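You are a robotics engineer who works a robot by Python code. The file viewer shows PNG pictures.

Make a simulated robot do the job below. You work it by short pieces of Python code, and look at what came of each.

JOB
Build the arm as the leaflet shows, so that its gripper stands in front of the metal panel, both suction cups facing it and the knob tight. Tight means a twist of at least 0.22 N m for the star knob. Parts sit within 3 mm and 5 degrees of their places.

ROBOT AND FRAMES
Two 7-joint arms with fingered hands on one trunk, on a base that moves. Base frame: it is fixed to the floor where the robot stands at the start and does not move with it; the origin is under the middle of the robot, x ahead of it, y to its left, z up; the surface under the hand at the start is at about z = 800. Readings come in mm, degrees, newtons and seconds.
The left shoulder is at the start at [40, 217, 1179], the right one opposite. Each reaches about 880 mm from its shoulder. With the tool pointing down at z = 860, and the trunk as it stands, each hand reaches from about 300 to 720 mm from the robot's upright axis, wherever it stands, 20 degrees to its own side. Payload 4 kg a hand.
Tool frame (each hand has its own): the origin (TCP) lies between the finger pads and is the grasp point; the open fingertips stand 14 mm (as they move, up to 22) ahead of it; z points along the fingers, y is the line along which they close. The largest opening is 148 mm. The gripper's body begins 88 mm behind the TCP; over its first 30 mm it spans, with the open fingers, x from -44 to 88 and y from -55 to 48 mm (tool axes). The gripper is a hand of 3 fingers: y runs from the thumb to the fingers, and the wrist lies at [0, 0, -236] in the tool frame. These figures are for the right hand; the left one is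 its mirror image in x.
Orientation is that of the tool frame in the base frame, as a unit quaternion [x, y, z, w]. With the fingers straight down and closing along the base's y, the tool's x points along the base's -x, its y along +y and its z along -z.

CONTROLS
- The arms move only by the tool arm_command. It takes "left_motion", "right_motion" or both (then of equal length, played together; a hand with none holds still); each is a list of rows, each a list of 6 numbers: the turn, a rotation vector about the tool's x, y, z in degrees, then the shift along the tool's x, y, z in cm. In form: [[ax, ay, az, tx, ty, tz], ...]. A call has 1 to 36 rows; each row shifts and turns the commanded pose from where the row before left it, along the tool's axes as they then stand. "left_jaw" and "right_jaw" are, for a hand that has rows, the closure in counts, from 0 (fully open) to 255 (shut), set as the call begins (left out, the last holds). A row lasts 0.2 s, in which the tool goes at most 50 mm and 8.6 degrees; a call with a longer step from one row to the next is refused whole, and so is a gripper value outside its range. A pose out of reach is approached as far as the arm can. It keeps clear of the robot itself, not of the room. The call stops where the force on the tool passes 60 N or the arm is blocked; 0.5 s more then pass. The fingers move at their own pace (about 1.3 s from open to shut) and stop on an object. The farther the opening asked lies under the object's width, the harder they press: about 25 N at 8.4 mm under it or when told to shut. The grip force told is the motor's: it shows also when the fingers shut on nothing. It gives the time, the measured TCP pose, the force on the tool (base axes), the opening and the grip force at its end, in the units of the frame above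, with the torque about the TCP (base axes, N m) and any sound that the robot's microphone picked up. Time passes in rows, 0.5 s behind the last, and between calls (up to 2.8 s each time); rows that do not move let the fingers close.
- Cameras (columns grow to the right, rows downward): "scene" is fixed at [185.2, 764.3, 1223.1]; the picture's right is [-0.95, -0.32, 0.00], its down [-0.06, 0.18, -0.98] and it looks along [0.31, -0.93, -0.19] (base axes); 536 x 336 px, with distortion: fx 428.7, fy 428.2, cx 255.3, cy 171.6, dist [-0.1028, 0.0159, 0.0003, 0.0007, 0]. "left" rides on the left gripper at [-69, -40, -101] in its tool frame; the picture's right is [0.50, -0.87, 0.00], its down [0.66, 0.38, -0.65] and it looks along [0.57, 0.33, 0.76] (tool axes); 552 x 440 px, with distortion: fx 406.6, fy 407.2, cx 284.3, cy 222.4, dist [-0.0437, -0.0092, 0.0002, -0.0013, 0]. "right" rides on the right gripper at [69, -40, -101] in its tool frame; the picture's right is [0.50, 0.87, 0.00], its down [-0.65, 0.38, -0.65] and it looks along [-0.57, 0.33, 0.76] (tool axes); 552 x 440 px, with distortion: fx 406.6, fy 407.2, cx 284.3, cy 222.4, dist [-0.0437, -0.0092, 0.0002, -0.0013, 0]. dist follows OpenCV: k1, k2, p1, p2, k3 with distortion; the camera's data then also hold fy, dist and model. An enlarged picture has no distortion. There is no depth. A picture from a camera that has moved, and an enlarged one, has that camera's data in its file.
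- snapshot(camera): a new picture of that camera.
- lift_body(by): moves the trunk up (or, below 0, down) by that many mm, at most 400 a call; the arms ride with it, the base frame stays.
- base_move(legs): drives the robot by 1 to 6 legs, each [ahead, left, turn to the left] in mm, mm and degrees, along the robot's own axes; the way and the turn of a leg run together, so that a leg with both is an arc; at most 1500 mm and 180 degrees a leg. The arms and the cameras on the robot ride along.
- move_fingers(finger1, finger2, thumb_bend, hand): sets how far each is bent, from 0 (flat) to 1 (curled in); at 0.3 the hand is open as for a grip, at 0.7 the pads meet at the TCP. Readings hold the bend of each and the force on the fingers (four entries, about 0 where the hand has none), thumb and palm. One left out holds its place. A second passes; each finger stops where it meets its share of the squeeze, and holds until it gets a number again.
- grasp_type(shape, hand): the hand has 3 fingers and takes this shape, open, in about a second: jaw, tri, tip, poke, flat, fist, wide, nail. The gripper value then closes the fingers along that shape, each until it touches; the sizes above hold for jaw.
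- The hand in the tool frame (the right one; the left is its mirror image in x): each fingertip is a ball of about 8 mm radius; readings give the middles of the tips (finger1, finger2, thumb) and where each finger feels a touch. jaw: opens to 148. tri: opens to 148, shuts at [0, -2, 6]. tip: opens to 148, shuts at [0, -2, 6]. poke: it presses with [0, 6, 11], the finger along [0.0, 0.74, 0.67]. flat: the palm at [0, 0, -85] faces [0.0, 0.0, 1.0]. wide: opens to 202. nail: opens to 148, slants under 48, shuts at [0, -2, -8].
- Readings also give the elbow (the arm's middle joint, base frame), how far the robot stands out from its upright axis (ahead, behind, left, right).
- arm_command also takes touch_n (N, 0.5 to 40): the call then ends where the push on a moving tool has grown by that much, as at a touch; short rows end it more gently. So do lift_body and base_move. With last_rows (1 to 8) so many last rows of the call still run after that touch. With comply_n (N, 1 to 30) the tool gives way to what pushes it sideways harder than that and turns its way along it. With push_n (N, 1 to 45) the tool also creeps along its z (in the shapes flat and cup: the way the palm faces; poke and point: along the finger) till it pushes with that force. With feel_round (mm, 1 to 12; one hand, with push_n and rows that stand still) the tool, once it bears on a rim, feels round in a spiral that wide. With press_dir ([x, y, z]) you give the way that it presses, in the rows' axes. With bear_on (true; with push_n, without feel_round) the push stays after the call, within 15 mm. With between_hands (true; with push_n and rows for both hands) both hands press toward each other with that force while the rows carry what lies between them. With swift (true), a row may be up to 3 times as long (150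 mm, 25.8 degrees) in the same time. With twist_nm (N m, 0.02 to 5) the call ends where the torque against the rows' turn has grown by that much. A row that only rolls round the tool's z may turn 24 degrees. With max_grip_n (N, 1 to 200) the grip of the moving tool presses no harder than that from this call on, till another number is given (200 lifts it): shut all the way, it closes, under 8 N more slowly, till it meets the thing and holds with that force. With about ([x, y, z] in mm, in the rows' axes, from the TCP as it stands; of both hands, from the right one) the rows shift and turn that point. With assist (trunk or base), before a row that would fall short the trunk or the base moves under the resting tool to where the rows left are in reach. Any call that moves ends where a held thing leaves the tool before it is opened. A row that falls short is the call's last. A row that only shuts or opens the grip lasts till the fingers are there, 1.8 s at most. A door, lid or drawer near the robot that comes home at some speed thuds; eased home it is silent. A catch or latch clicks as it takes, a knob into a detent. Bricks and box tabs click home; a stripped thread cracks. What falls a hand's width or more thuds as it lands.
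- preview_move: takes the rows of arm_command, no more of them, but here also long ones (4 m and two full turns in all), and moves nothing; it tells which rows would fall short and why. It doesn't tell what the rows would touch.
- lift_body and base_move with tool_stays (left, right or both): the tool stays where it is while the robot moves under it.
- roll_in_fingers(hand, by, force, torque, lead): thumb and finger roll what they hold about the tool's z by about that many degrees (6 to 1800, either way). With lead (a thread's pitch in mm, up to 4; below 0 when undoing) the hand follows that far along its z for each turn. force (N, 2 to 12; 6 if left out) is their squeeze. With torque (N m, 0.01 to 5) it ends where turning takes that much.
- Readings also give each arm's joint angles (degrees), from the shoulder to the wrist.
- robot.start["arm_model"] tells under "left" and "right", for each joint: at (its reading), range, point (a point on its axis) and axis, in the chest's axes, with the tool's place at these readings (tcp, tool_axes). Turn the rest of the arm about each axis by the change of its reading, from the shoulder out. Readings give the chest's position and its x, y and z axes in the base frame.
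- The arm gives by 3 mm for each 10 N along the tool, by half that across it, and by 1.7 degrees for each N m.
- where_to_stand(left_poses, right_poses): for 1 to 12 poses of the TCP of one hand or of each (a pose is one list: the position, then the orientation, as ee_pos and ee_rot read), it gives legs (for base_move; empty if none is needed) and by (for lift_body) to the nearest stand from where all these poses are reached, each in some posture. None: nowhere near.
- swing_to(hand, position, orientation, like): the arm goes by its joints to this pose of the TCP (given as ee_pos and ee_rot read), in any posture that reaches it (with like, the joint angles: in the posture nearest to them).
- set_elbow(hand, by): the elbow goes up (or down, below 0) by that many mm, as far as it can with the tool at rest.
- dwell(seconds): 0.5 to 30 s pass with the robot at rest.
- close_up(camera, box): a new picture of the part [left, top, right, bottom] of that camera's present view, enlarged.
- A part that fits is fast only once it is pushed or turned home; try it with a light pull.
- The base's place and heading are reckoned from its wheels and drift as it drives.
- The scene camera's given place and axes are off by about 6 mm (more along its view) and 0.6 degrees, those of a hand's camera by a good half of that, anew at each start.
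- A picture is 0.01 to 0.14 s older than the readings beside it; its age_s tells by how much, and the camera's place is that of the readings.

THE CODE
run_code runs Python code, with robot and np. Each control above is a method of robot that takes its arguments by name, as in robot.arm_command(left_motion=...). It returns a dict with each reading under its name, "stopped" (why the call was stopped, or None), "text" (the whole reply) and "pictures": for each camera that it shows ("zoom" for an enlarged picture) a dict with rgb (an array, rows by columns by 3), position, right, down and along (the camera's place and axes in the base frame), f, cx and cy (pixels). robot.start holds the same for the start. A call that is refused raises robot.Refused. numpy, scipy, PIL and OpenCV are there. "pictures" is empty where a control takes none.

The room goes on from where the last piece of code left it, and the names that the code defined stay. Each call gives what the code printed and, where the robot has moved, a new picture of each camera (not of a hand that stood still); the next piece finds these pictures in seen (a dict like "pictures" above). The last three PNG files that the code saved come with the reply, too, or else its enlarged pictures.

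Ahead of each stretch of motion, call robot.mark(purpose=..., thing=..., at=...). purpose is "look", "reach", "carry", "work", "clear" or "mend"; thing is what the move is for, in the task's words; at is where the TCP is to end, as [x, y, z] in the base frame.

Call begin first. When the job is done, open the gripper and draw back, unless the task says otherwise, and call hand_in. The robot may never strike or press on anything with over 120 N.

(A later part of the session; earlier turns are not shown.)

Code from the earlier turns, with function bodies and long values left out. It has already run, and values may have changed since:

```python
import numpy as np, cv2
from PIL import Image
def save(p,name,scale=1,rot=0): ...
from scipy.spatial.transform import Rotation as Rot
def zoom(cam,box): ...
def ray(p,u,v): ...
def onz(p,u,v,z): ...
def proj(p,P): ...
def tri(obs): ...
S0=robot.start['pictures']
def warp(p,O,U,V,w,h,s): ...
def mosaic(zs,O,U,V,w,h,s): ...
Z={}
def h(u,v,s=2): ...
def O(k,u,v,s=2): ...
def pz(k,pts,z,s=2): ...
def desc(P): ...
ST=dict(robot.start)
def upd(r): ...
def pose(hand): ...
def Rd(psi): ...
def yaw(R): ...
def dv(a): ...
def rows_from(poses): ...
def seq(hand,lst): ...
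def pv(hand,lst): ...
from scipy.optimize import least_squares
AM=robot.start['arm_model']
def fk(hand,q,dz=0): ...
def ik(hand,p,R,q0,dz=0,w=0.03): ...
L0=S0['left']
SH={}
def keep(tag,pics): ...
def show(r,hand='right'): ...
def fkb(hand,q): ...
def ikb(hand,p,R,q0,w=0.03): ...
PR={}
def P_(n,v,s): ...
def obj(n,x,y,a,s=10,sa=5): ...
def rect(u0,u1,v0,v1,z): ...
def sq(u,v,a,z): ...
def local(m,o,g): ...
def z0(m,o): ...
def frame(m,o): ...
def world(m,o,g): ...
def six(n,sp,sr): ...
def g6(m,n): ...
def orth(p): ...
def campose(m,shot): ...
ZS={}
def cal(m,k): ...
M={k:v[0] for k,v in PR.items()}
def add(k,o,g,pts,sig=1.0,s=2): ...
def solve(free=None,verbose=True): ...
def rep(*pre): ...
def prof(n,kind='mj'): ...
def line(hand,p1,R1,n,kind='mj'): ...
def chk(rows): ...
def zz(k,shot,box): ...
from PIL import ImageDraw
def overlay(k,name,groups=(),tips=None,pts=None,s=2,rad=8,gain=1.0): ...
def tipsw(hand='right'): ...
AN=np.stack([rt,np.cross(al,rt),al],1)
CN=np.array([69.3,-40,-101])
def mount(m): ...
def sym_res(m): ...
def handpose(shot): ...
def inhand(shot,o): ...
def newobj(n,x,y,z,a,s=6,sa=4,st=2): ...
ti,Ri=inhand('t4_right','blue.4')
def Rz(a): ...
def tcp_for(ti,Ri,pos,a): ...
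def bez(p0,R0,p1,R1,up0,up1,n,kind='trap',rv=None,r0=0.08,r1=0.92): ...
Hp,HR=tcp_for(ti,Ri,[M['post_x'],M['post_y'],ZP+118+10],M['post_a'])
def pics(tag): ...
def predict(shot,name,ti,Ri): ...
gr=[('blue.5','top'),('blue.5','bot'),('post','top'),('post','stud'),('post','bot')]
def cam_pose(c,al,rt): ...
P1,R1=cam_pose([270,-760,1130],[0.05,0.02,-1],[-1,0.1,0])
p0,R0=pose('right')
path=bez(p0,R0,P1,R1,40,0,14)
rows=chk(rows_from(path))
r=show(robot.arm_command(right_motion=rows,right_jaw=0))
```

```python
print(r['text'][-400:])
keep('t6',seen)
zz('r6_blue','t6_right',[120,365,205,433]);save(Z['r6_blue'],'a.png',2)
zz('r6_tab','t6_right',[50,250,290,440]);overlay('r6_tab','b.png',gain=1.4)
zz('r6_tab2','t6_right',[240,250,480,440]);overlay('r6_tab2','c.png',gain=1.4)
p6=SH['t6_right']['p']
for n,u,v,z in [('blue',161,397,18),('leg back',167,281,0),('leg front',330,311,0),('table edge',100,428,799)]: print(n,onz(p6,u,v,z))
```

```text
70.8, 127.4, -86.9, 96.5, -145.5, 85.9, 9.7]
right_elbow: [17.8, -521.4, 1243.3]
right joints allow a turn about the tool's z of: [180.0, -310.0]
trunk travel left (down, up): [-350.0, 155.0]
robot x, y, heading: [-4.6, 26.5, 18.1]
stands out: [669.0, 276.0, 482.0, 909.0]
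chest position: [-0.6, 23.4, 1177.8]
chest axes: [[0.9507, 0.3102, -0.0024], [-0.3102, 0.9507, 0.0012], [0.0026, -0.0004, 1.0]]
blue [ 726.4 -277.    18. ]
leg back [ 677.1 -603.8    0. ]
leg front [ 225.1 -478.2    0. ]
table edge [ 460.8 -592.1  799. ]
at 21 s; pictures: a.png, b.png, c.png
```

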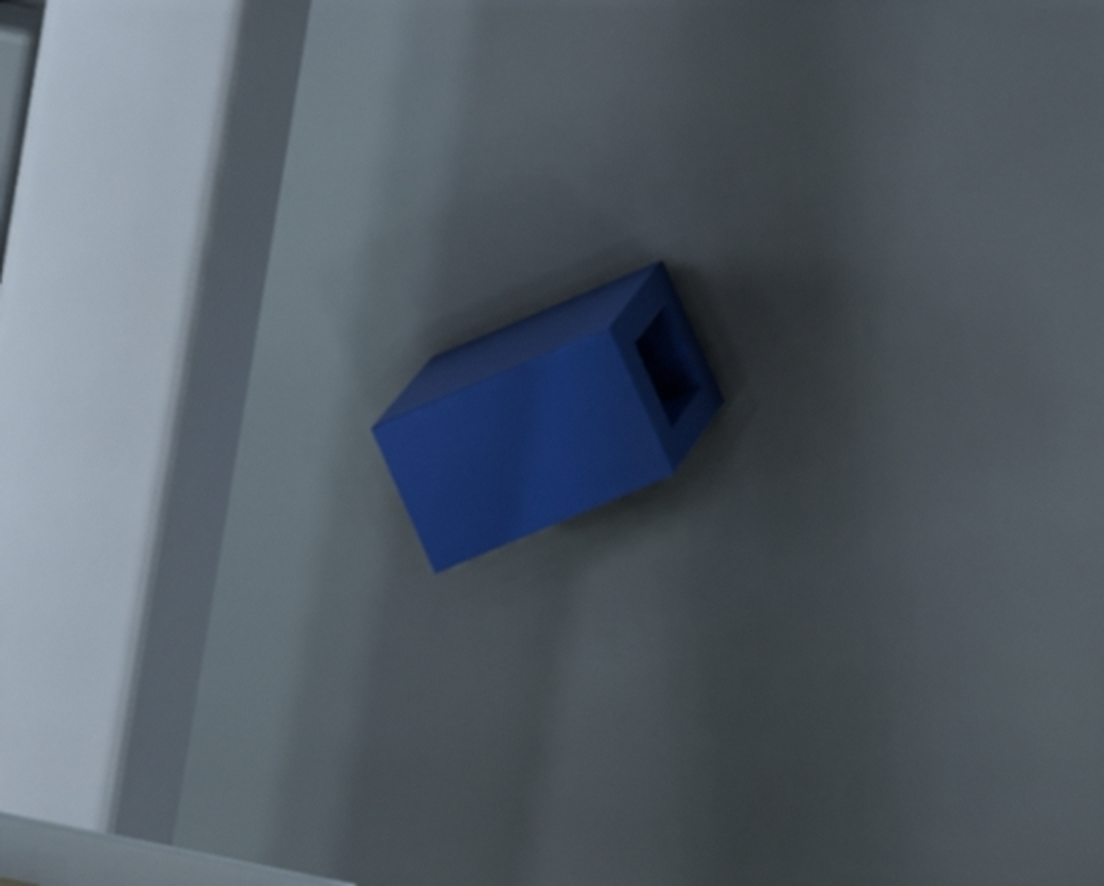

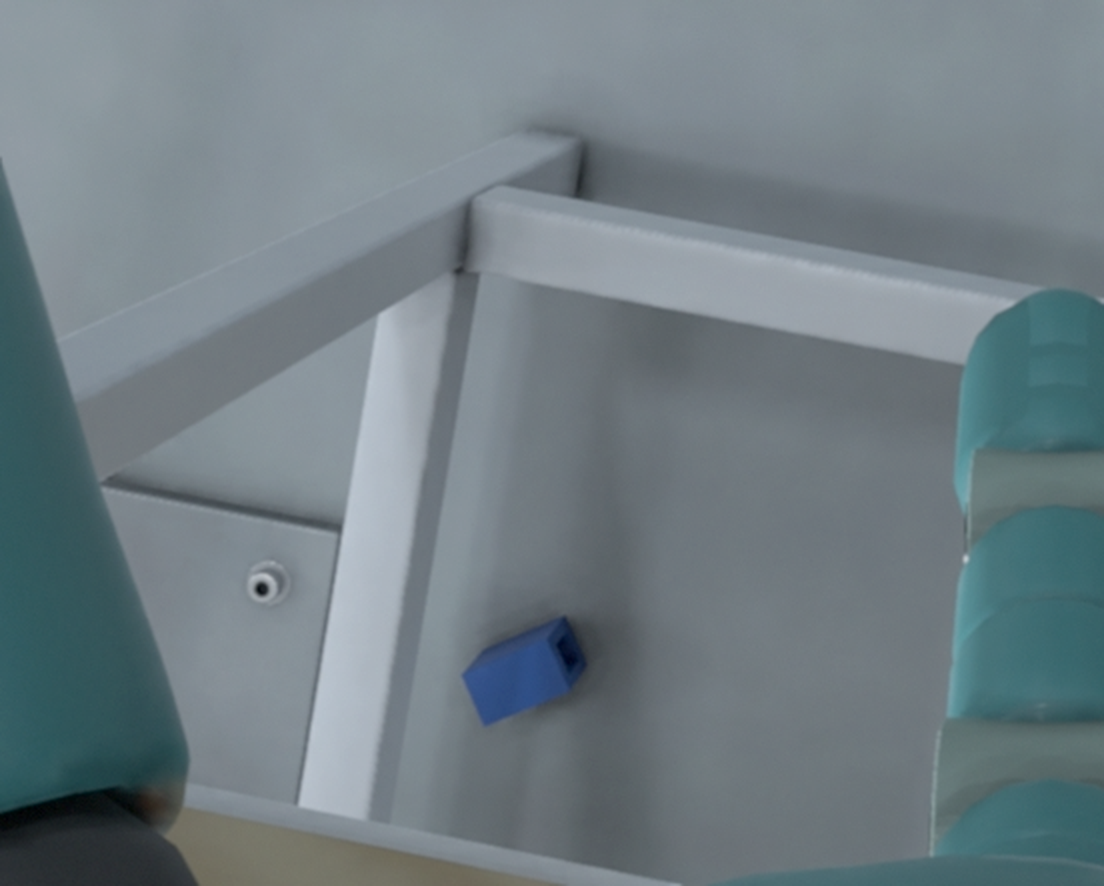

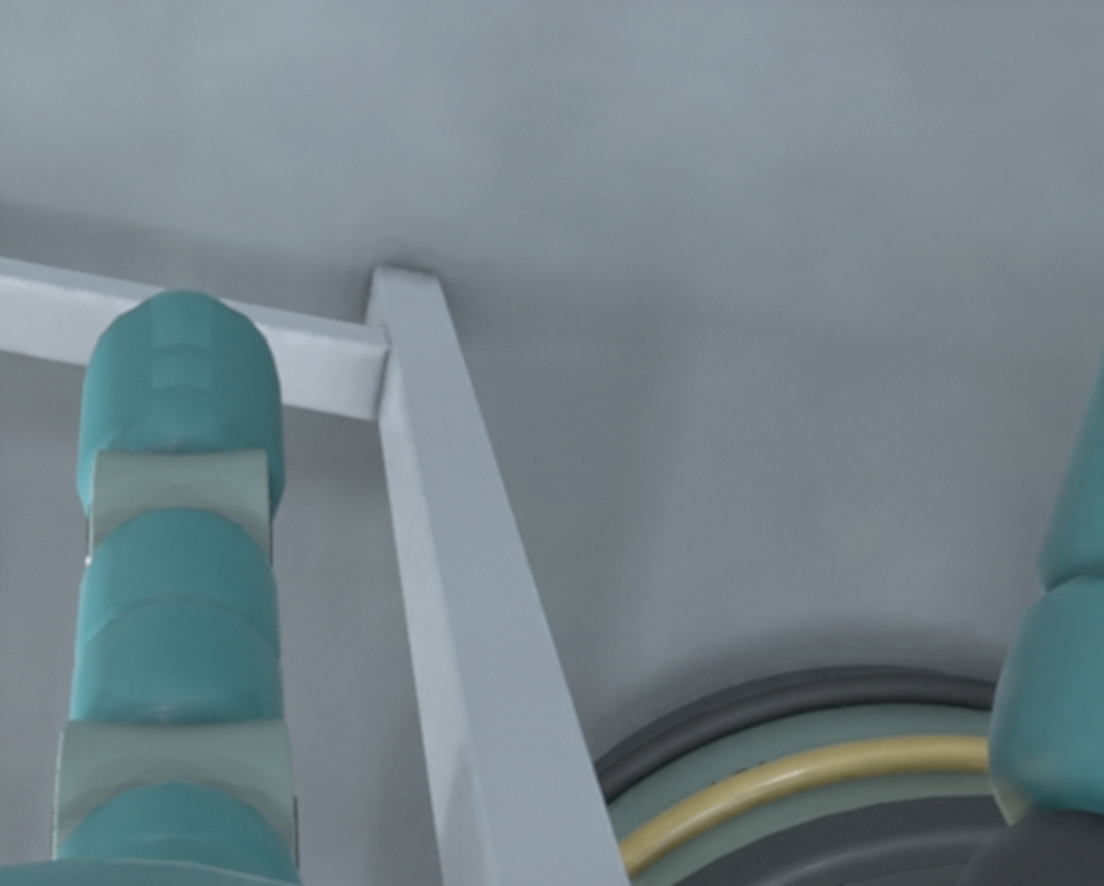

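```python
TA=-15.76;UU=dv(TA);VV=dv(TA+90)
def uv(P): P=np.asarray(P);return np.stack([P@UU,P@VV,P[...,2]],-1)
def xy(u,v,z): return u*UU+v*VV+np.array([0,0,z])
def onplane(p,u,v,n,d):
    r_=ray(p,u,v);o=np.array(p['position']);return o+r_*(d-o@n)/(r_@n)
def F(k,a,b,z): return uv(onz(cal(M,k),*h(a,b),z))
def FV(k,a,b,v): return uv(onplane(cal(M,k),*h(a,b),VV,v))
def FU(k,a,b,u): return uv(onplane(cal(M,k),*h(a,b),UU,u))
print('spacer top',[F('r6_blue',a,b,35.5) for a,b in [(372,428),(610,329),(674,473),(436,574)]]);print('bot',[F('r6_blue',a,b,0) for a,b in [(433,358),(663,261),(725,400)]])
print('back leg foot',F('r6_tab',531,129,0),F('r6_tab',583,139,0),F('r6_tab',577,196,0))
print('front leg foot',F('r6_tab2',375,267,0),F('r6_tab2',437,276,0),F('r6_tab2',366,322,0))
v0=F('r6_tab2',375,267,0)[1];u0=F('r6_tab',583,139,0)[0]
print('side rail outer bottom/top',FV('r6_tab2',386,327,v0),FV('r6_tab2',388,345,v0),FV('r6_tab',500,186,v0),FV('r6_tab',475,200,v0))
print('back rail', FU('r6_tab',478,276,u0),FU('r6_tab',455,274,u0),FU('r6_tab',392,820,u0),FU('r6_tab',368,818,u0))
print('apron lower edge',FV('r6_tab',190,786,v0),FV('r6_tab',680,884,v0),'top lower edge',FV('r6_tab',190,812,-410),FV('r6_tab',570,884,-410))
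print('pillar plate',F('r6_tab',105,485,15),F('r6_tab',340,531,15),F('r6_tab',262,588,30))
print('base rim',[F('r6_tab2',a,b,60) for a,b in [(598,762),(700,695),(880,664),(995,680)]],uv(np.array([-4.6,26.5,0])))
save(zoom('scene',[290,200,420,336]),'a.png',2)
save(zoom('scene',[0,0,268,336]),'b.png',2)
save(zoom('right',[0,0,552,440]),'c.png',2)
```

```text
spacer top [array([807.5, -63.1,  35.5]), array([758. , -96. ,  35.5]), array([738.3, -66.8,  35.5]), array([787.7, -33.3,  35.5])]
bot [array([807.3, -62.9,   0. ]), array([758. , -95.9,   0. ]), array([738.4, -66.8,   0. ])]
back leg foot [ 832.4 -401.2   -0. ] [ 798.2 -401.1    0. ] [ 795.9 -364.3    0. ]
front leg foot [ 366.3 -399.9    0. ] [ 327.5 -401.5    0. ] [ 365.7 -364.8    0. ]
side rail outer bottom/top [ 365.9 -399.9  137.5] [ 366.6 -399.9  173. ] [ 796.4 -399.9  146.3] [ 795.7 -399.9  184.3]
back rail [ 798.2 -349.8  152.9] [ 798.2 -360.   189.2] [798.2 -33.5 146.5] [798.2 -56.4 185.2]
apron lower edge [ 648.1 -399.9  727.4] [ 530.6 -399.9  726.1] top lower edge [ 635.7 -410.   752.3] [ 550.4 -410.   749.9]
pillar plate [1063.5 -127.4   15. ] [ 906.9 -127.9   15. ] [944.6 -89.4  30. ]
base rim [array([ 190.3, -148.1,   60. ]), array([ 139.2, -199.5,   60. ]), array([  40.5, -238.2,   60. ]), array([ -25.8, -242. ,   60. ])] [-11.6  24.3   0. ]
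at 21 s; pictures: a.png, b.png, c.png
```

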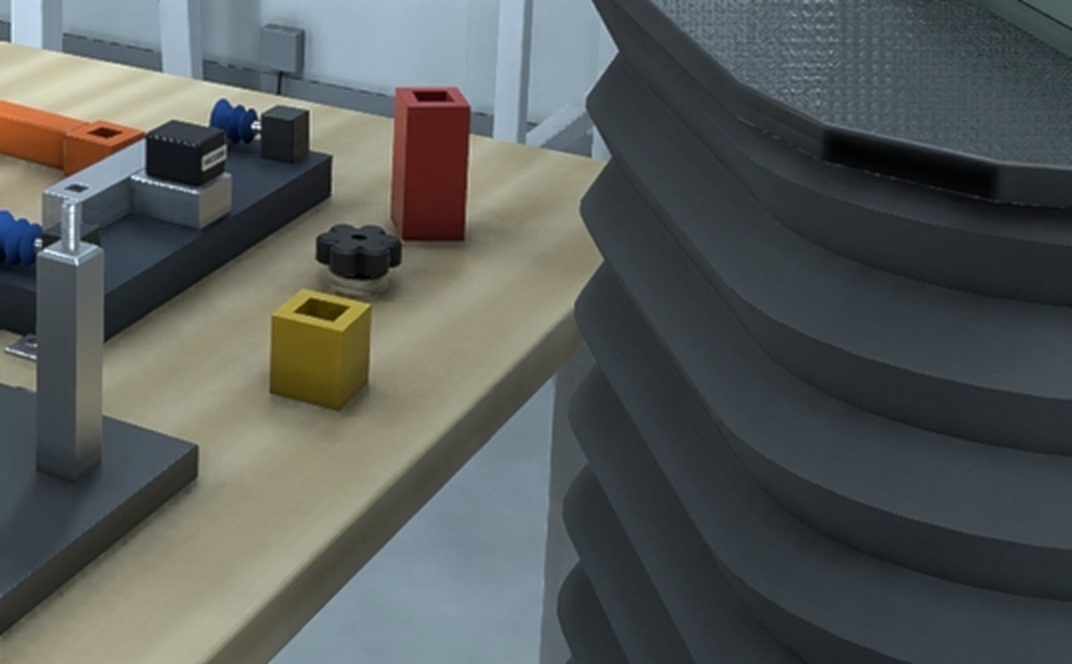

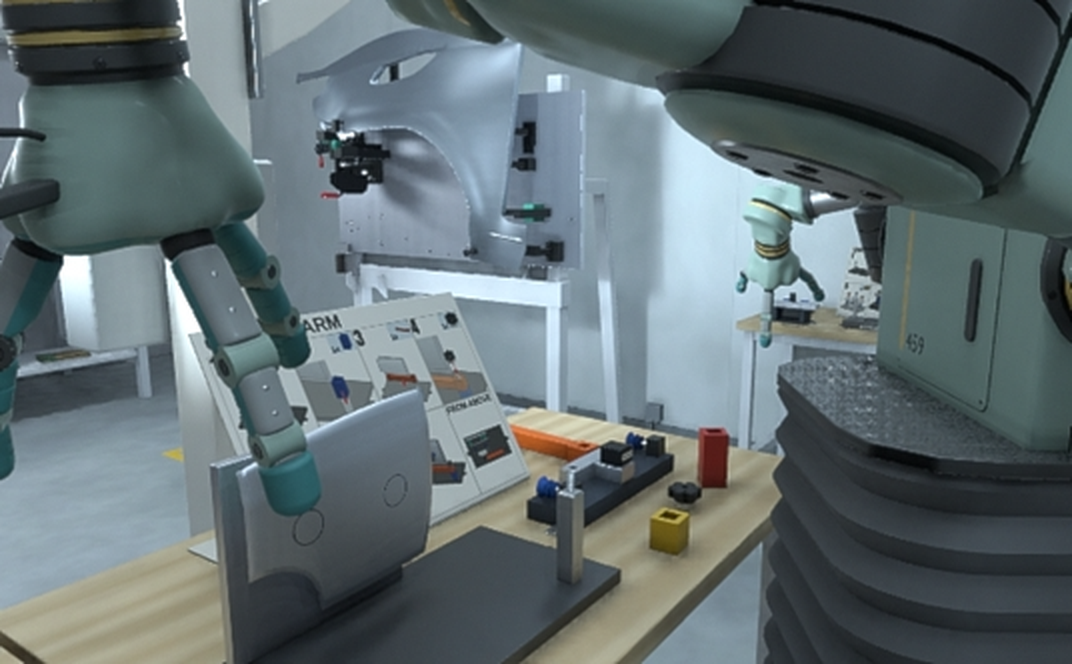

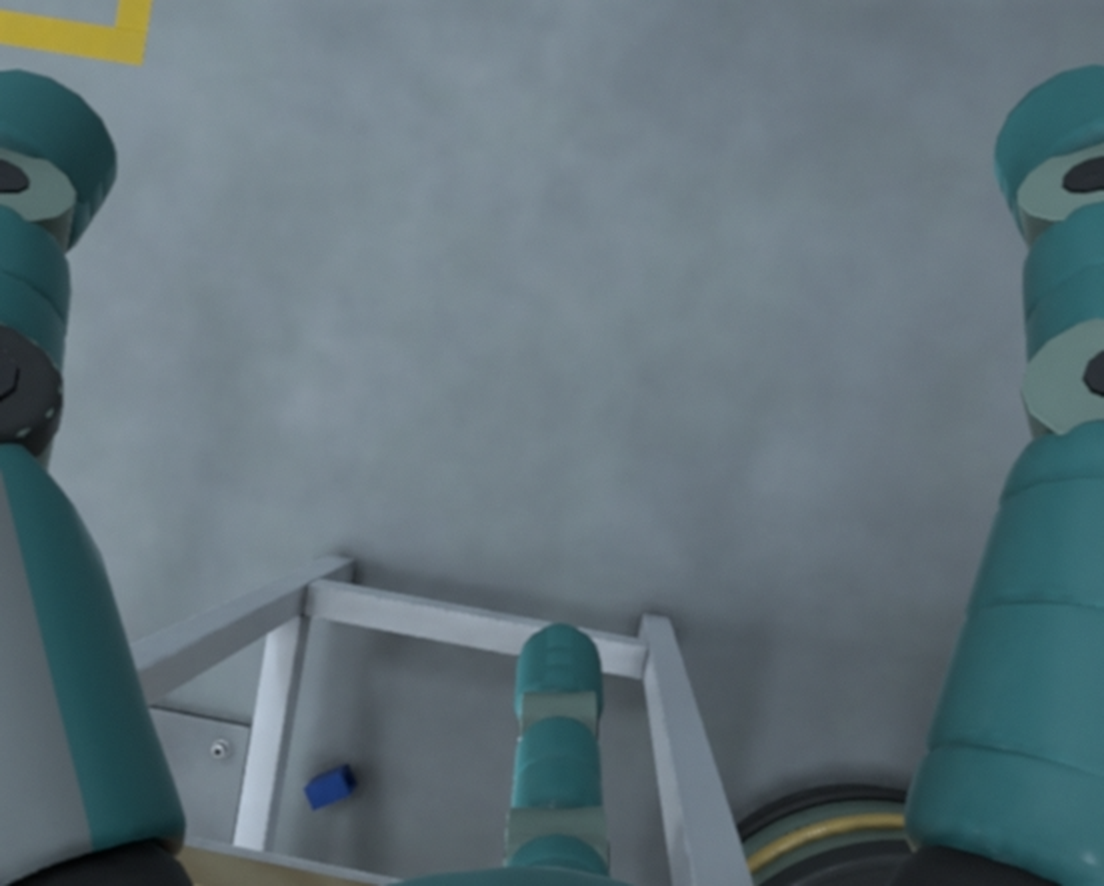

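```python
def full(shot):
    c,A=campose(M,shot);p=dict(SH[shot]['p']);p.update(position=c,right=A[:,0],down=A[:,1],along=A[:,2]);return p
def topview(shot,z=0,u0=-600,u1=2600,v0=-2400,v1=800,s=0.3):
    p=full(shot);vv,uu=np.meshgrid(v1-np.arange(int((v1-v0)*s))/s,u1-np.arange(int((u1-u0)*s))/s)
    P=uu[...,None]*UU+vv[...,None]*VV+[0,0,z];q=proj(p,P).astype(np.float32)
    D=P-p['position'];ok=(D@p['along'])/np.linalg.norm(D,axis=-1)>0.7
    im=cv2.remap(np.asarray(p['rgb']).astype(np.uint8),q[...,0],q[...,1],cv2.INTER_LINEAR);im[~ok]=0
    im=Image.fromarray(im);d=ImageDraw.Draw(im)
    for u in range(-400,u1,400): d.line([(0,(u1-u)*s),(im.width,(u1-u)*s)],fill=(255,0,0));d.text((2,(u1-u)*s),'u%d'%u,fill=(255,255,0))
    for v in range(-2400,v1,400): d.line([((v1-v)*s,0),((v1-v)*s,im.height)],fill=(255,0,0));d.text(((v1-v)*s+2,2),'v%d'%v,fill=(255,255,0))
    return im
topview('t0_right').save('a.png');topview('t1_right').save('b.png');topview('t6_right').save('c.png')
pl=full('t3_left');ps=full('t0_scene')
print('bench leg (left cam)',uv(onz(pl,110,301,0)))
print('wall foot',uv(onz(ps,330,226,0)),uv(onz(ps,240,208,0)),'yellow mark',uv(onz(ps,52,231,0)))
```

```text
bench leg (left cam) [  118.1 -2066.7     0. ]
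wall foot [ 1473.8 -2663.1     0. ] [ 2490.6 -2676.      0. ] yellow mark [ 3396.5 -1113.7     0. ]
at 21 s; pictures: a.png, b.png, c.png
```

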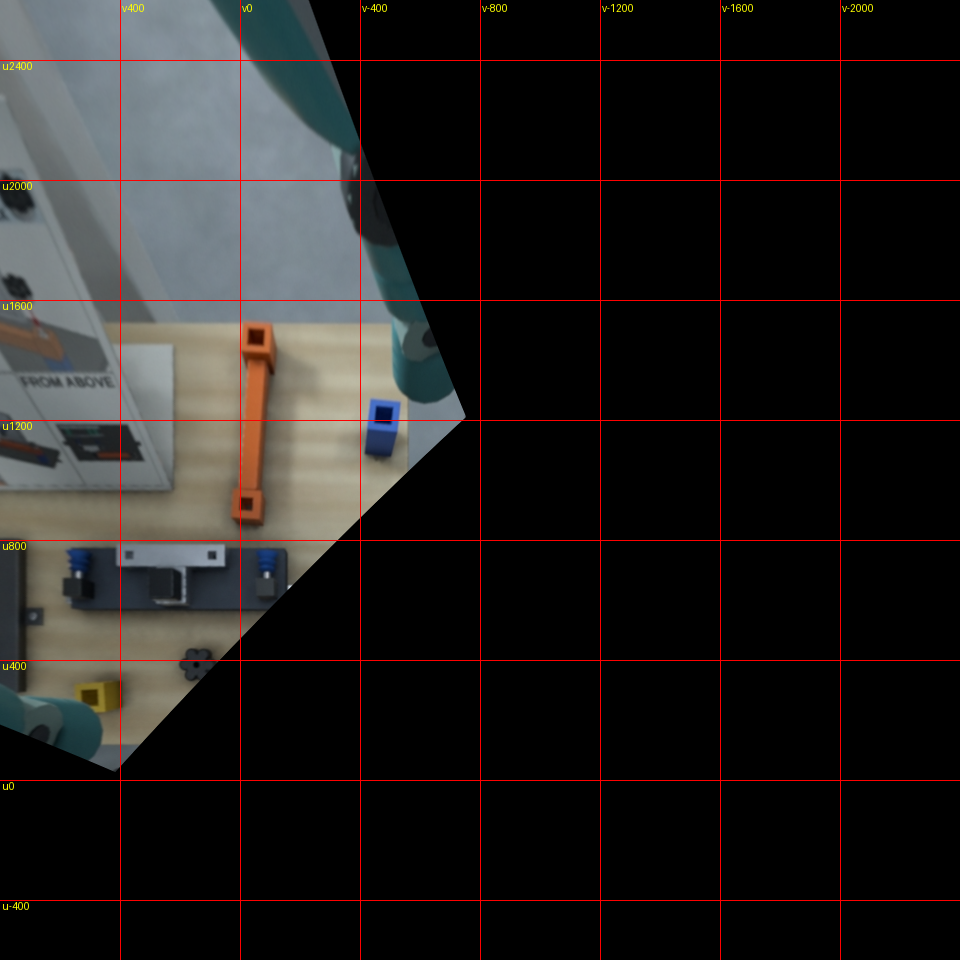

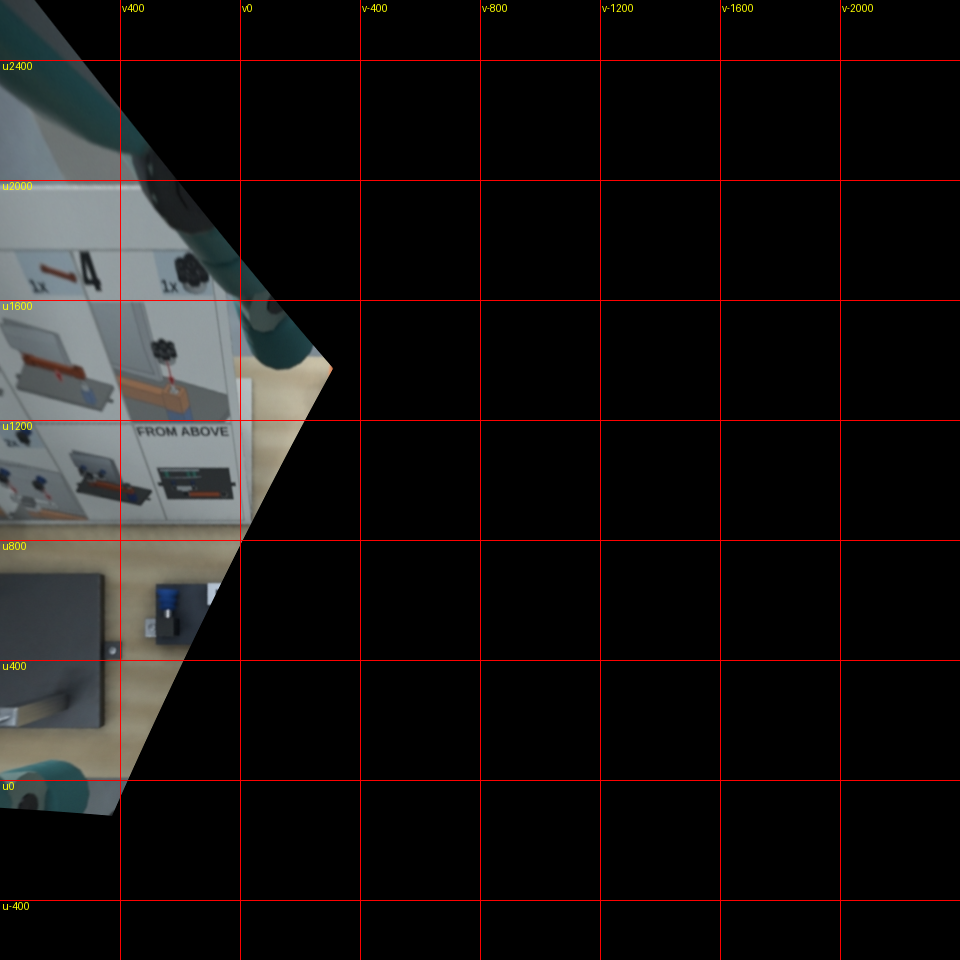

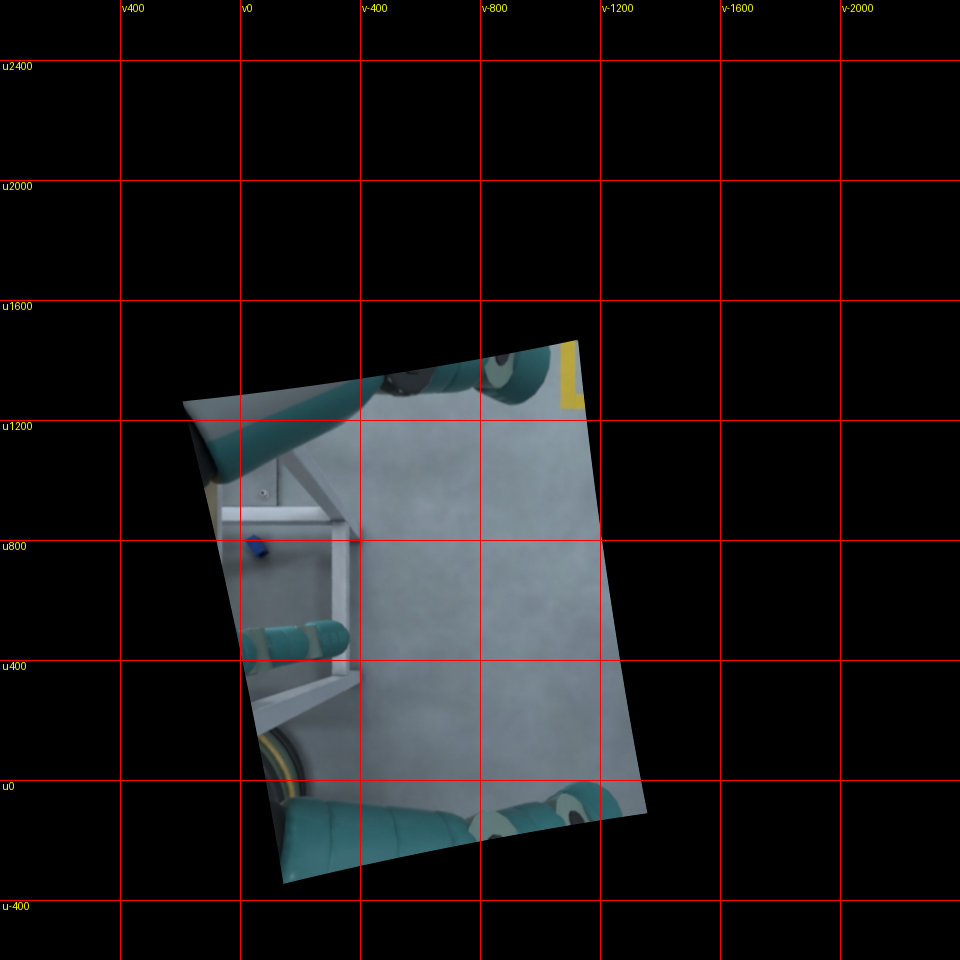

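```python
Z['l6_far']=zoom('left',[270,330,400,440]);ZS['l6_far']='t3_left';save(Z['l6_far'],'a.png',2)
save(S0['scene'],'b.png',2)
Image.fromarray(np.hstack([np.asarray(S0['right']['rgb'])[200:440,120:360],np.asarray(SH['t1_right']['p']['rgb'])[200:440,0:240]]).astype(np.uint8)).resize((1440,720),Image.LANCZOS).save('c.png')
```

```text
at 21 s; pictures: a.png, b.png, c.png
```

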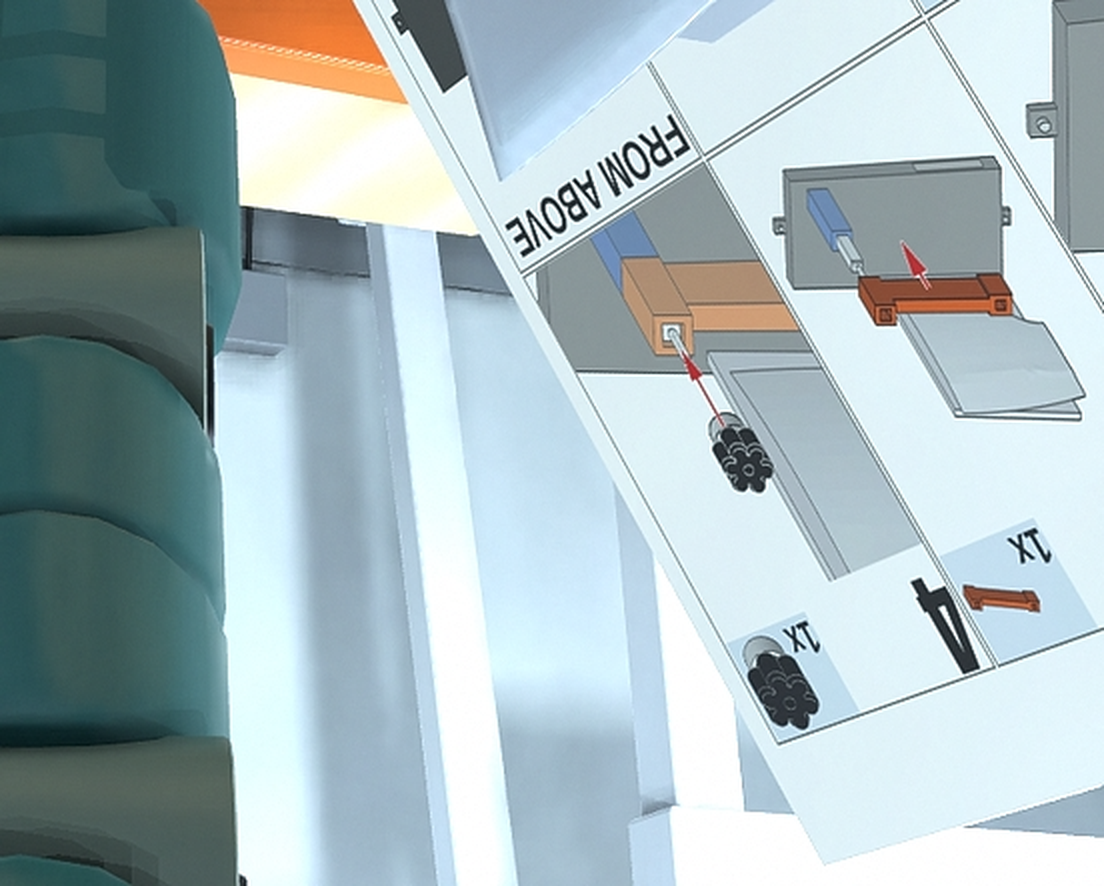

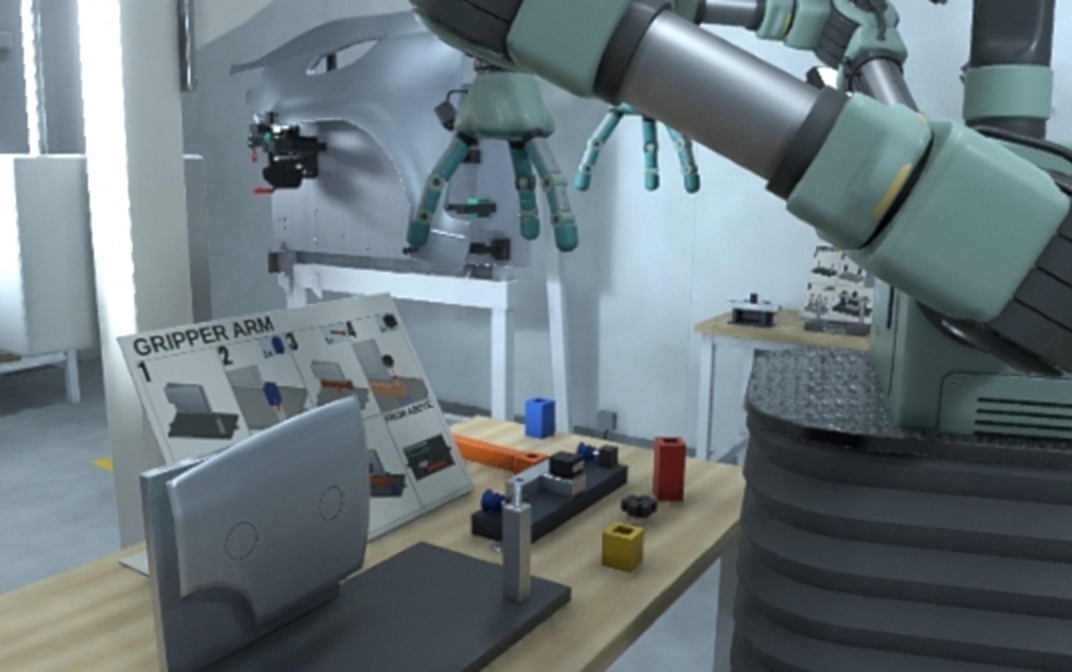

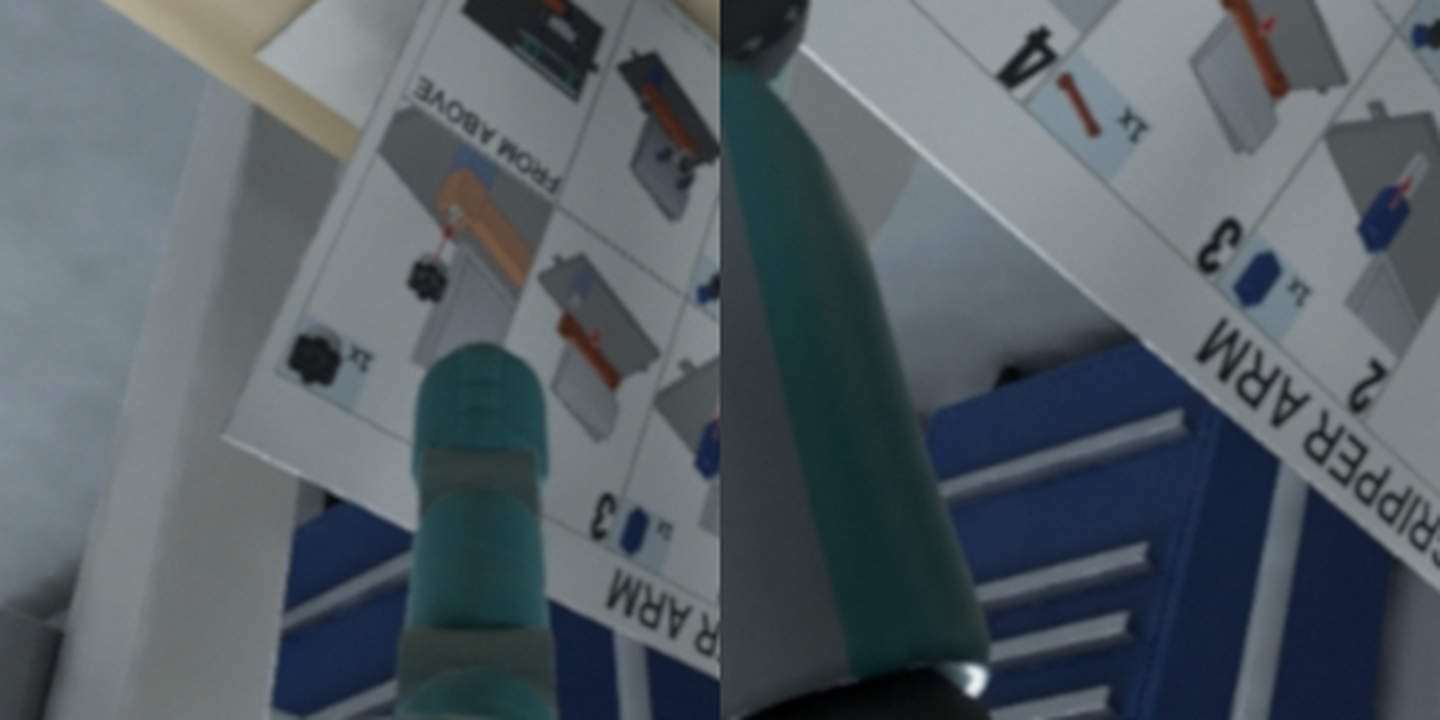

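```python
print('stand corner',[uv(x) if i==0 else x for i,x in enumerate(tri([(cal(M,'l6_far'),*h(630,822)),(ps,*h(514,283))]))])
def az(p,a,b):
    d=uv(ray(p,a,b));return uv(np.array(p['position']))[:2],np.degrees(np.arctan2(d[1],d[0]))
p0r=full('t0_right');p1r=full('t1_right')
for a,b in [(210,85),(48,715),(252,105),(128,715),(298,485),(272,715)]: print('t0',az(p0r,120+a/3,200+b/3))
for a,b in [(918,160),(872,245)]: print('t1',az(p1r,(a-720)/3,200+b/3))
for a,b in [(80,50),(100,330),(122,50),(140,320),(177,50),(192,310)]: print('sc',az(ps,*h(a,b)))
def inter(A,B):
    (o1,a1),(o2,a2)=A,B;t=np.linalg.solve(np.stack([dv(a1)[:2],-dv(a2)[:2]],1),o2-o1);return o1+t[0]*dv(a1)[:2]
print(inter(az(p0r,120+298/3,200+485/3),az(p1r,(918-720)/3,200+160/3)))
for s_ in [(80,50),(122,50),(177,50)]: print([inter(az(ps,*h(*s_)),az(p0r,120+a/3,200+b/3)) for a,b in [(48,715),(128,715),(272,715)]])
```

```text
stand corner [array([ 1395.1, -1315.6,   877.7]), [np.float64(37.727834108196575), np.float64(37.72783410819655)]]
t0 (array([ 417. , -335.4]), np.float64(26.092569717706848))
t0 (array([ 417. , -335.4]), np.float64(26.0847323124714))
t0 (array([ 417. , -335.4]), np.float64(29.070121749998954))
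t0 (array([ 417. , -335.4]), np.float64(29.373657515993003))
t0 (array([ 417. , -335.4]), np.float64(35.37141622849417))
t0 (array([ 417. , -335.4]), np.float64(35.531150394471624))
t1 (array([ 490.6, -163.2]), np.float64(26.3958633832285))
t1 (array([ 490.6, -163.2]), np.float64(26.443116374474055))
sc (array([-30. , 786.5]), np.float64(-29.433073179159177))
sc (array([-30. , 786.5]), np.float64(-29.48005983242723))
sc (array([-30. , 786.5]), np.float64(-31.809821545084898))
sc (array([-30. , 786.5]), np.float64(-31.899029807905407))
sc (array([-30. , 786.5]), np.float64(-35.0085970423649))
sc (array([-30. , 786.5]), np.float64(-35.10585234332624))
[1051.9  115.3]
[array([1242.3,   68.6]), array([1188.6,   98.9]), array([1097.3,  150.4])]
[array([1178. ,   37.2]), array([1130.9,   66.4]), array([1050. ,  116.6])]
[array([1096.7,   -2.7]), array([1057.2,   25. ]), array([988.8,  72.9])]
at 21 s; pictures: none, as the robot has not moved
```

```python
def chestT(cu,cv,hd,dz):
    # planned chest pose for a base centre (table coords), heading (table frame) and trunk shift
    R=Rz(hd+TA).as_matrix();return xy(cu,cv,1178.5+dz)+R@np.array([5,-2,0]),R
C00=np.array(robot.start['chest axes']).T;c00=np.array(robot.start['chest position'])
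def fkc(hand,q,ch):
    P,Mx,pts=fk(hand,q);c,R=ch;T=R@C00.T
    return T@(P-c00)+c,T@Mx,[T@(x-c00)+c for x in pts]
def curch(): return np.array(ST['chest position']),np.array(ST['chest axes']).T
def ikc(hand,p,R,q0,ch,w=0.03):
    lo,hi=np.array(AM[hand]['range']).T
    def f(q):
        P,Mx,_=fkc(hand,q,ch)
        return np.r_[P-p,5*(R.inv()*Rot.from_matrix(Mx)).as_rotvec(degrees=True),w*(q-q0)]
    s=least_squares(f,np.clip(q0,lo+1,hi-1),bounds=(lo,hi))
    return s.x,np.linalg.norm(s.fun[:3]),fkc(hand,s.x,ch)[2]
def lean(R,toward_tab,deg):
    # tool z leans toward that table azimuth
    d=dv(toward_tab+TA);return Rot.from_rotvec(np.cross([0,0,-1.],d)*np.radians(deg))*R
for C in [(1200,-430,54),(1170,-430,50),(1170,-430,40)]:
  ch=chestT(*C,-350)
  for pos,tl in [((880,-50,15),(110,15)),((880,-50,15),(110,5)),((880,-180,15),(110,5)),((940,-200,150),(110,5)),((900,-190,20),(0,0))]:
    R=lean(Rd(175-60+TA),*tl)
    q,e,pts=ikc('left',xy(*pos),R,np.array([-10,25,-20,30,-90,30,0.]),ch)
    print(C,pos,tl,q,round(e,1),'sh',uv(pts[1]),'el',uv(pts[3]),'wr',uv(pts[5]))
```

```text
(1200, -430, 54) (880, -50, 15) (110, 15) [-14.   19.6   5.   39.5  28.8 -22.7  46.7] 0.0 sh [1048.6 -269.9  829.1] el [ 917.  -239.1  488.4] wr [ 900.9 -107.2  242.7]
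(1200, -430, 54) (880, -50, 15) (110, 5) [ -5.8  14.7  38.3  33.1  34.1 -40.9  15. ] 0.0 sh [1048.6 -269.9  829.1] el [ 953.6 -213.3  479.7] wr [887.  -69.2 249.8]
(1200, -430, 54) (880, -180, 15) (110, 5) [-27.2  20.7  -6.5  52.   34.4 -26.1  57.6] 0.0 sh [1048.6 -269.9  829.1] el [ 871.5 -300.6  509.7] wr [ 887.1 -199.2  249.8]
(1200, -430, 54) (940, -200, 150) (110, 5) [-45.5   9.   11.3 101.5  29.9 -64.4  70.3] 0.1 sh [1048.6 -269.9  829.1] el [ 859.8 -423.   554.8] wr [ 947.1 -219.2  384.8]
(1200, -430, 54) (900, -190, 20) (0, 0) [ -3.5  17.4 -10.    2.  -80.3  22.4 140.8] 43.2 sh [1048.6 -269.9  829.1] el [ 970.5 -201.4  477.6] wr [ 880.1 -179.2  214.2]
(1170, -430, 50) (880, -50, 15) (110, 15) [-16.6  15.8  11.6  44.   22.4 -25.6  51.5] 0.0 sh [1030.1 -259.7  829.1] el [ 905.  -246.4  484.9] wr [ 900.9 -107.2  242.7]
(1170, -430, 50) (880, -50, 15) (110, 5) [-10.5  13.6  31.1  39.4  35.8 -41.2  26.4] 0.0 sh [1030.1 -259.7  829.1] el [ 928.9 -223.8  478.7] wr [887.  -69.2 249.8]
(1170, -430, 50) (880, -180, 15) (110, 5) [-29.1  15.7   0.3  54.9  29.4 -28.7  59.8] 0.0 sh [1030.1 -259.7  829.1] el [ 862.6 -306.7  506.5] wr [ 887.1 -199.2  249.8]
(1170, -430, 50) (940, -200, 150) (110, 5) [-44.9   1.5  15.4 102.7  27.5 -66.   68.2] 0.1 sh [1030.1 -259.7  829.1] el [ 865.2 -429.6  549.4] wr [ 947.1 -219.2  384.8]
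(1170, -430, 50) (900, -190, 20) (0, 0) [ -4.3  15.3  -7.9   2.  -78.   20.2 141.5] 49.1 sh [1030.1 -259.7  829.1] el [ 962.9 -197.6  474.2] wr [ 879.6 -179.   208.2]
(1170, -430, 40) (880, -50, 15) (110, 15) [-23.3  18.    7.   42.4  22.7 -18.7  63.8] 0.0 sh [1061.8 -238.   829.1] el [ 904.6 -219.3  498.6] wr [ 900.9 -107.2  242.7]
(1170, -430, 40) (880, -50, 15) (110, 5) [-18.3  15.4  28.9  38.   46.7 -35.4  27.1] 0.0 sh [1061.8 -238.   829.1] el [ 927.3 -206.8  489.6] wr [887.1 -69.2 249.8]
(1170, -430, 40) (880, -180, 15) (110, 5) [-33.7  16.6  -4.5  51.6  26.7 -19.3  72.1] 0.0 sh [1061.8 -238.   829.1] el [ 867.6 -268.4  519.8] wr [ 887.1 -199.2  249.8]
(1170, -430, 40) (940, -200, 150) (110, 5) [-51.4   2.1  14.4 101.3  25.8 -57.6  76.4] 0.0 sh [1061.8 -238.   829.1] el [ 844.8 -393.3  577.9] wr [ 947.  -219.2  384.8]
(1170, -430, 40) (900, -190, 20) (0, 0) [ -31.7   25.5  -25.1   55.8 -164.    20.5  -95.8] 0.1 sh [1061.8 -238.   829.1] el [ 852.2 -224.6  528.7] wr [ 899.9 -189.9  255.6]
at 21 s; pictures: none, as the robot has not moved
```

```python
def rob(x,y,z):
    X,Y,Hd=ST['robot x, y, heading'];return np.array([X,Y,0])+Rz(Hd).apply([x,y,z])
Hd=ST['robot x, y, heading'][2]
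# left: hanging, finger 2 toward table azimuth 175 when the heading is 40 (table frame)
RLh=Rz(Hd-(40+TA))*lean(Rd(175-60+TA),125,12);PLh=rob(-40,440,450)
qL,e,pts=ikc('left',PLh,RLh,np.array([-20,15,35,65,35,-45,30.]),curch());print(qL,e,uv(PLh),uv(pts[3]))
qa=np.array(ST['left_joint angles'])
for s in np.linspace(0,1,11):
    P,Mx,pts=fkc('left',qa+(qL-qa)*s,curch());print('tcp',uv(P),'z',uv(Mx[:,2]*100),'wr',uv(pts[5]),'el',uv(pts[3]))
PRt=rob(500,-200,1160);RRt=Rd(180+Hd)
p0,R0=pose('right');path=bez(p0,R0,PRt,RRt,[60,60,120],[0,-100,0],24);rrows=chk(rows_from(path));print(uv(np.array([p for p,_ in path]))[::3])
print(robot.preview_move(right_motion=rrows)['text'])
```

```text
[-35.3  -3.1  42.5  79.8  30.9 -50.8  39.9] 0.009511884053084424 [-290.   367.3  450. ] [-259.7  116.6  867. ]
tcp [ 303.6  587.6 1125.4] z [  8.5 -19.7 -97.7] wr [ 283.5  633.9 1355.7] el [  28.   553.1 1276.6]
tcp [ 386.8  502.1 1072.5] z [ 24.4 -45.  -85.9] wr [ 329.3  608.3 1274.9] el [  63.9  550.5 1209.6]
tcp [ 449.4  418.2 1053.9] z [ 40.6 -70.4 -58.3] wr [ 353.7  584.2 1191.2] el [  84.1  538.  1134.3]
tcp [ 492.6  375.6 1064. ] z [ 57.3 -80.  -17.8] wr [ 357.4  564.  1106. ] el [  87.   514.7 1056. ]
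tcp [ 516.7  399.8 1068.3] z [ 74.9 -62.9  20.9] wr [ 340.2  548.1 1019. ] el [ 71.9 480.2 980.4]
tcp [ 510.8  481.8 1023. ] z [ 89.2 -22.1  39.5] wr [300.6 533.8 929.9] el [ 39.7 435.  913.3]
tcp [453.9 577.9 906.5] z [92.5 26.  27.7] wr [235.8 516.6 841.4] el [ -7.4 380.4 860.2]
tcp [330.1 633.2 738.8] z [79.1 60.6 -8.9] wr [143.7 490.5 759.9] el [-66.1 318.1 826. ]
tcp [144.1 611.9 573.1] z [ 50.7  68.5 -52.3] wr [ 24.6 450.5 696.5] el [-131.6  251.1  814.5]
tcp [-75.6 513.4 466.1] z [ 17.2  50.5 -84.6] wr [-116.   394.4  665.5] el [-198.2  182.7  828.1]
tcp [-290.   367.3  450. ] z [-10.   18.2 -97.8] wr [-266.3  324.6  680.6] el [-259.7  116.6  867. ]
rows 24 max turn 4.2 max step 44.2
[[ 470.1 -659.2 1002.9]
 [ 479.3 -633.5 1028.6]
 [ 496.4 -533.8 1073.1]
 [ 509.3 -405.6 1104.3]
 [ 518.  -274.9 1125.7]
 [ 523.5 -143.3 1141.4]
 [ 525.2  -11.1 1152.8]
 [ 520.9   99.6 1159.1]
 [ 515.   136.8 1160. ]]
every row is in reach
right fingertips at the last pose, as now bent (base frame): [[519.0, -90.0, 1150.0], [475.0, 45.0, 1150.0], [614.0, 16.0, 1150.0]]
at 21 s; pictures: scene
```

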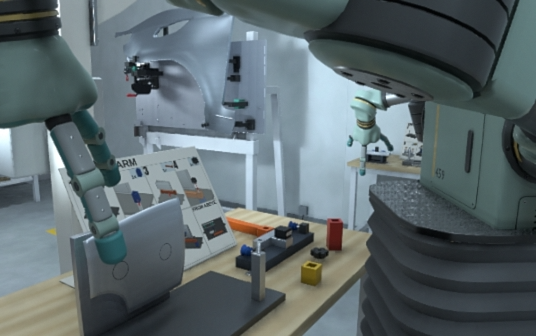

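```python
def base_now():
    X,Y,Hd=ST['robot x, y, heading'];q=uv(np.array([X,Y,0.]));return np.array([q[0],q[1],Hd-TA])
def leg(a,b):
    d=Rz(-a[2]).apply([b[0]-a[0],b[1]-a[1],0])[:2];th=np.radians(b[2]-a[2])
    if abs(th)>1e-4:
        Vm=np.array([[np.sin(th),-(1-np.cos(th))],[1-np.cos(th),np.sin(th)]])/th;d=np.linalg.solve(Vm,d)
    return [float(d[0]),float(d[1]),float(b[2]-a[2])]
def legs(*wps):
    a=base_now();out=[]
    for b in wps: out.append(leg(a,b));a=np.array(b,float)
    return out
robot.mark(purpose='mend',thing='blue spacer',at=[float(x) for x in xy(880,-60,15)])
r=show(robot.arm_command(right_motion=rrows))
b=base_now();L=legs([-40,-560,b[2]],[60,-790,75]);print(b,L)
r=robot.base_move(legs=L);upd(r);print(r['stopped'],base_now(),uv(pose('left')[0]),uv(pose('right')[0]),uv(np.array(r['right_elbow'])))
```

```text
stopped None | t 26.3 | pos [ 537.4   -7.  1156.3] yaw 197.98 zaxis [   -5.6    -0.9 -1000. ] F [-0.4, -0.2, -0.1] T [0.03, -0.01, -0.01]
  gap 147.3 grip 0.1 ff [0.0, 0.0, 0.0, 0.0, 0.0, 0.0] tips [[71.7, 41.2, 5.7], [-71.1, 40.9, 5.9], [-0.2, -81.8, 5.4]] q [-53.4, 146.4, 70.9, 88.4, -98.4, 114.8, 12.6]
   right joints allow a turn about the tool's z of : [160.0, -180.0]
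[-11.6  24.3  33.9] [[-349.0893000360372, -469.3559767640063, 0.0], [-131.72505811955128, -219.82275411433767, 41.14]]
None [  59.1 -798.1   73.7] [ -61.8 -158.  1120.6] [ 390.1 -370.3 1154.5] [ 524.6 -619.9 1360.9]
at 32 s; pictures: scene, right, left
```

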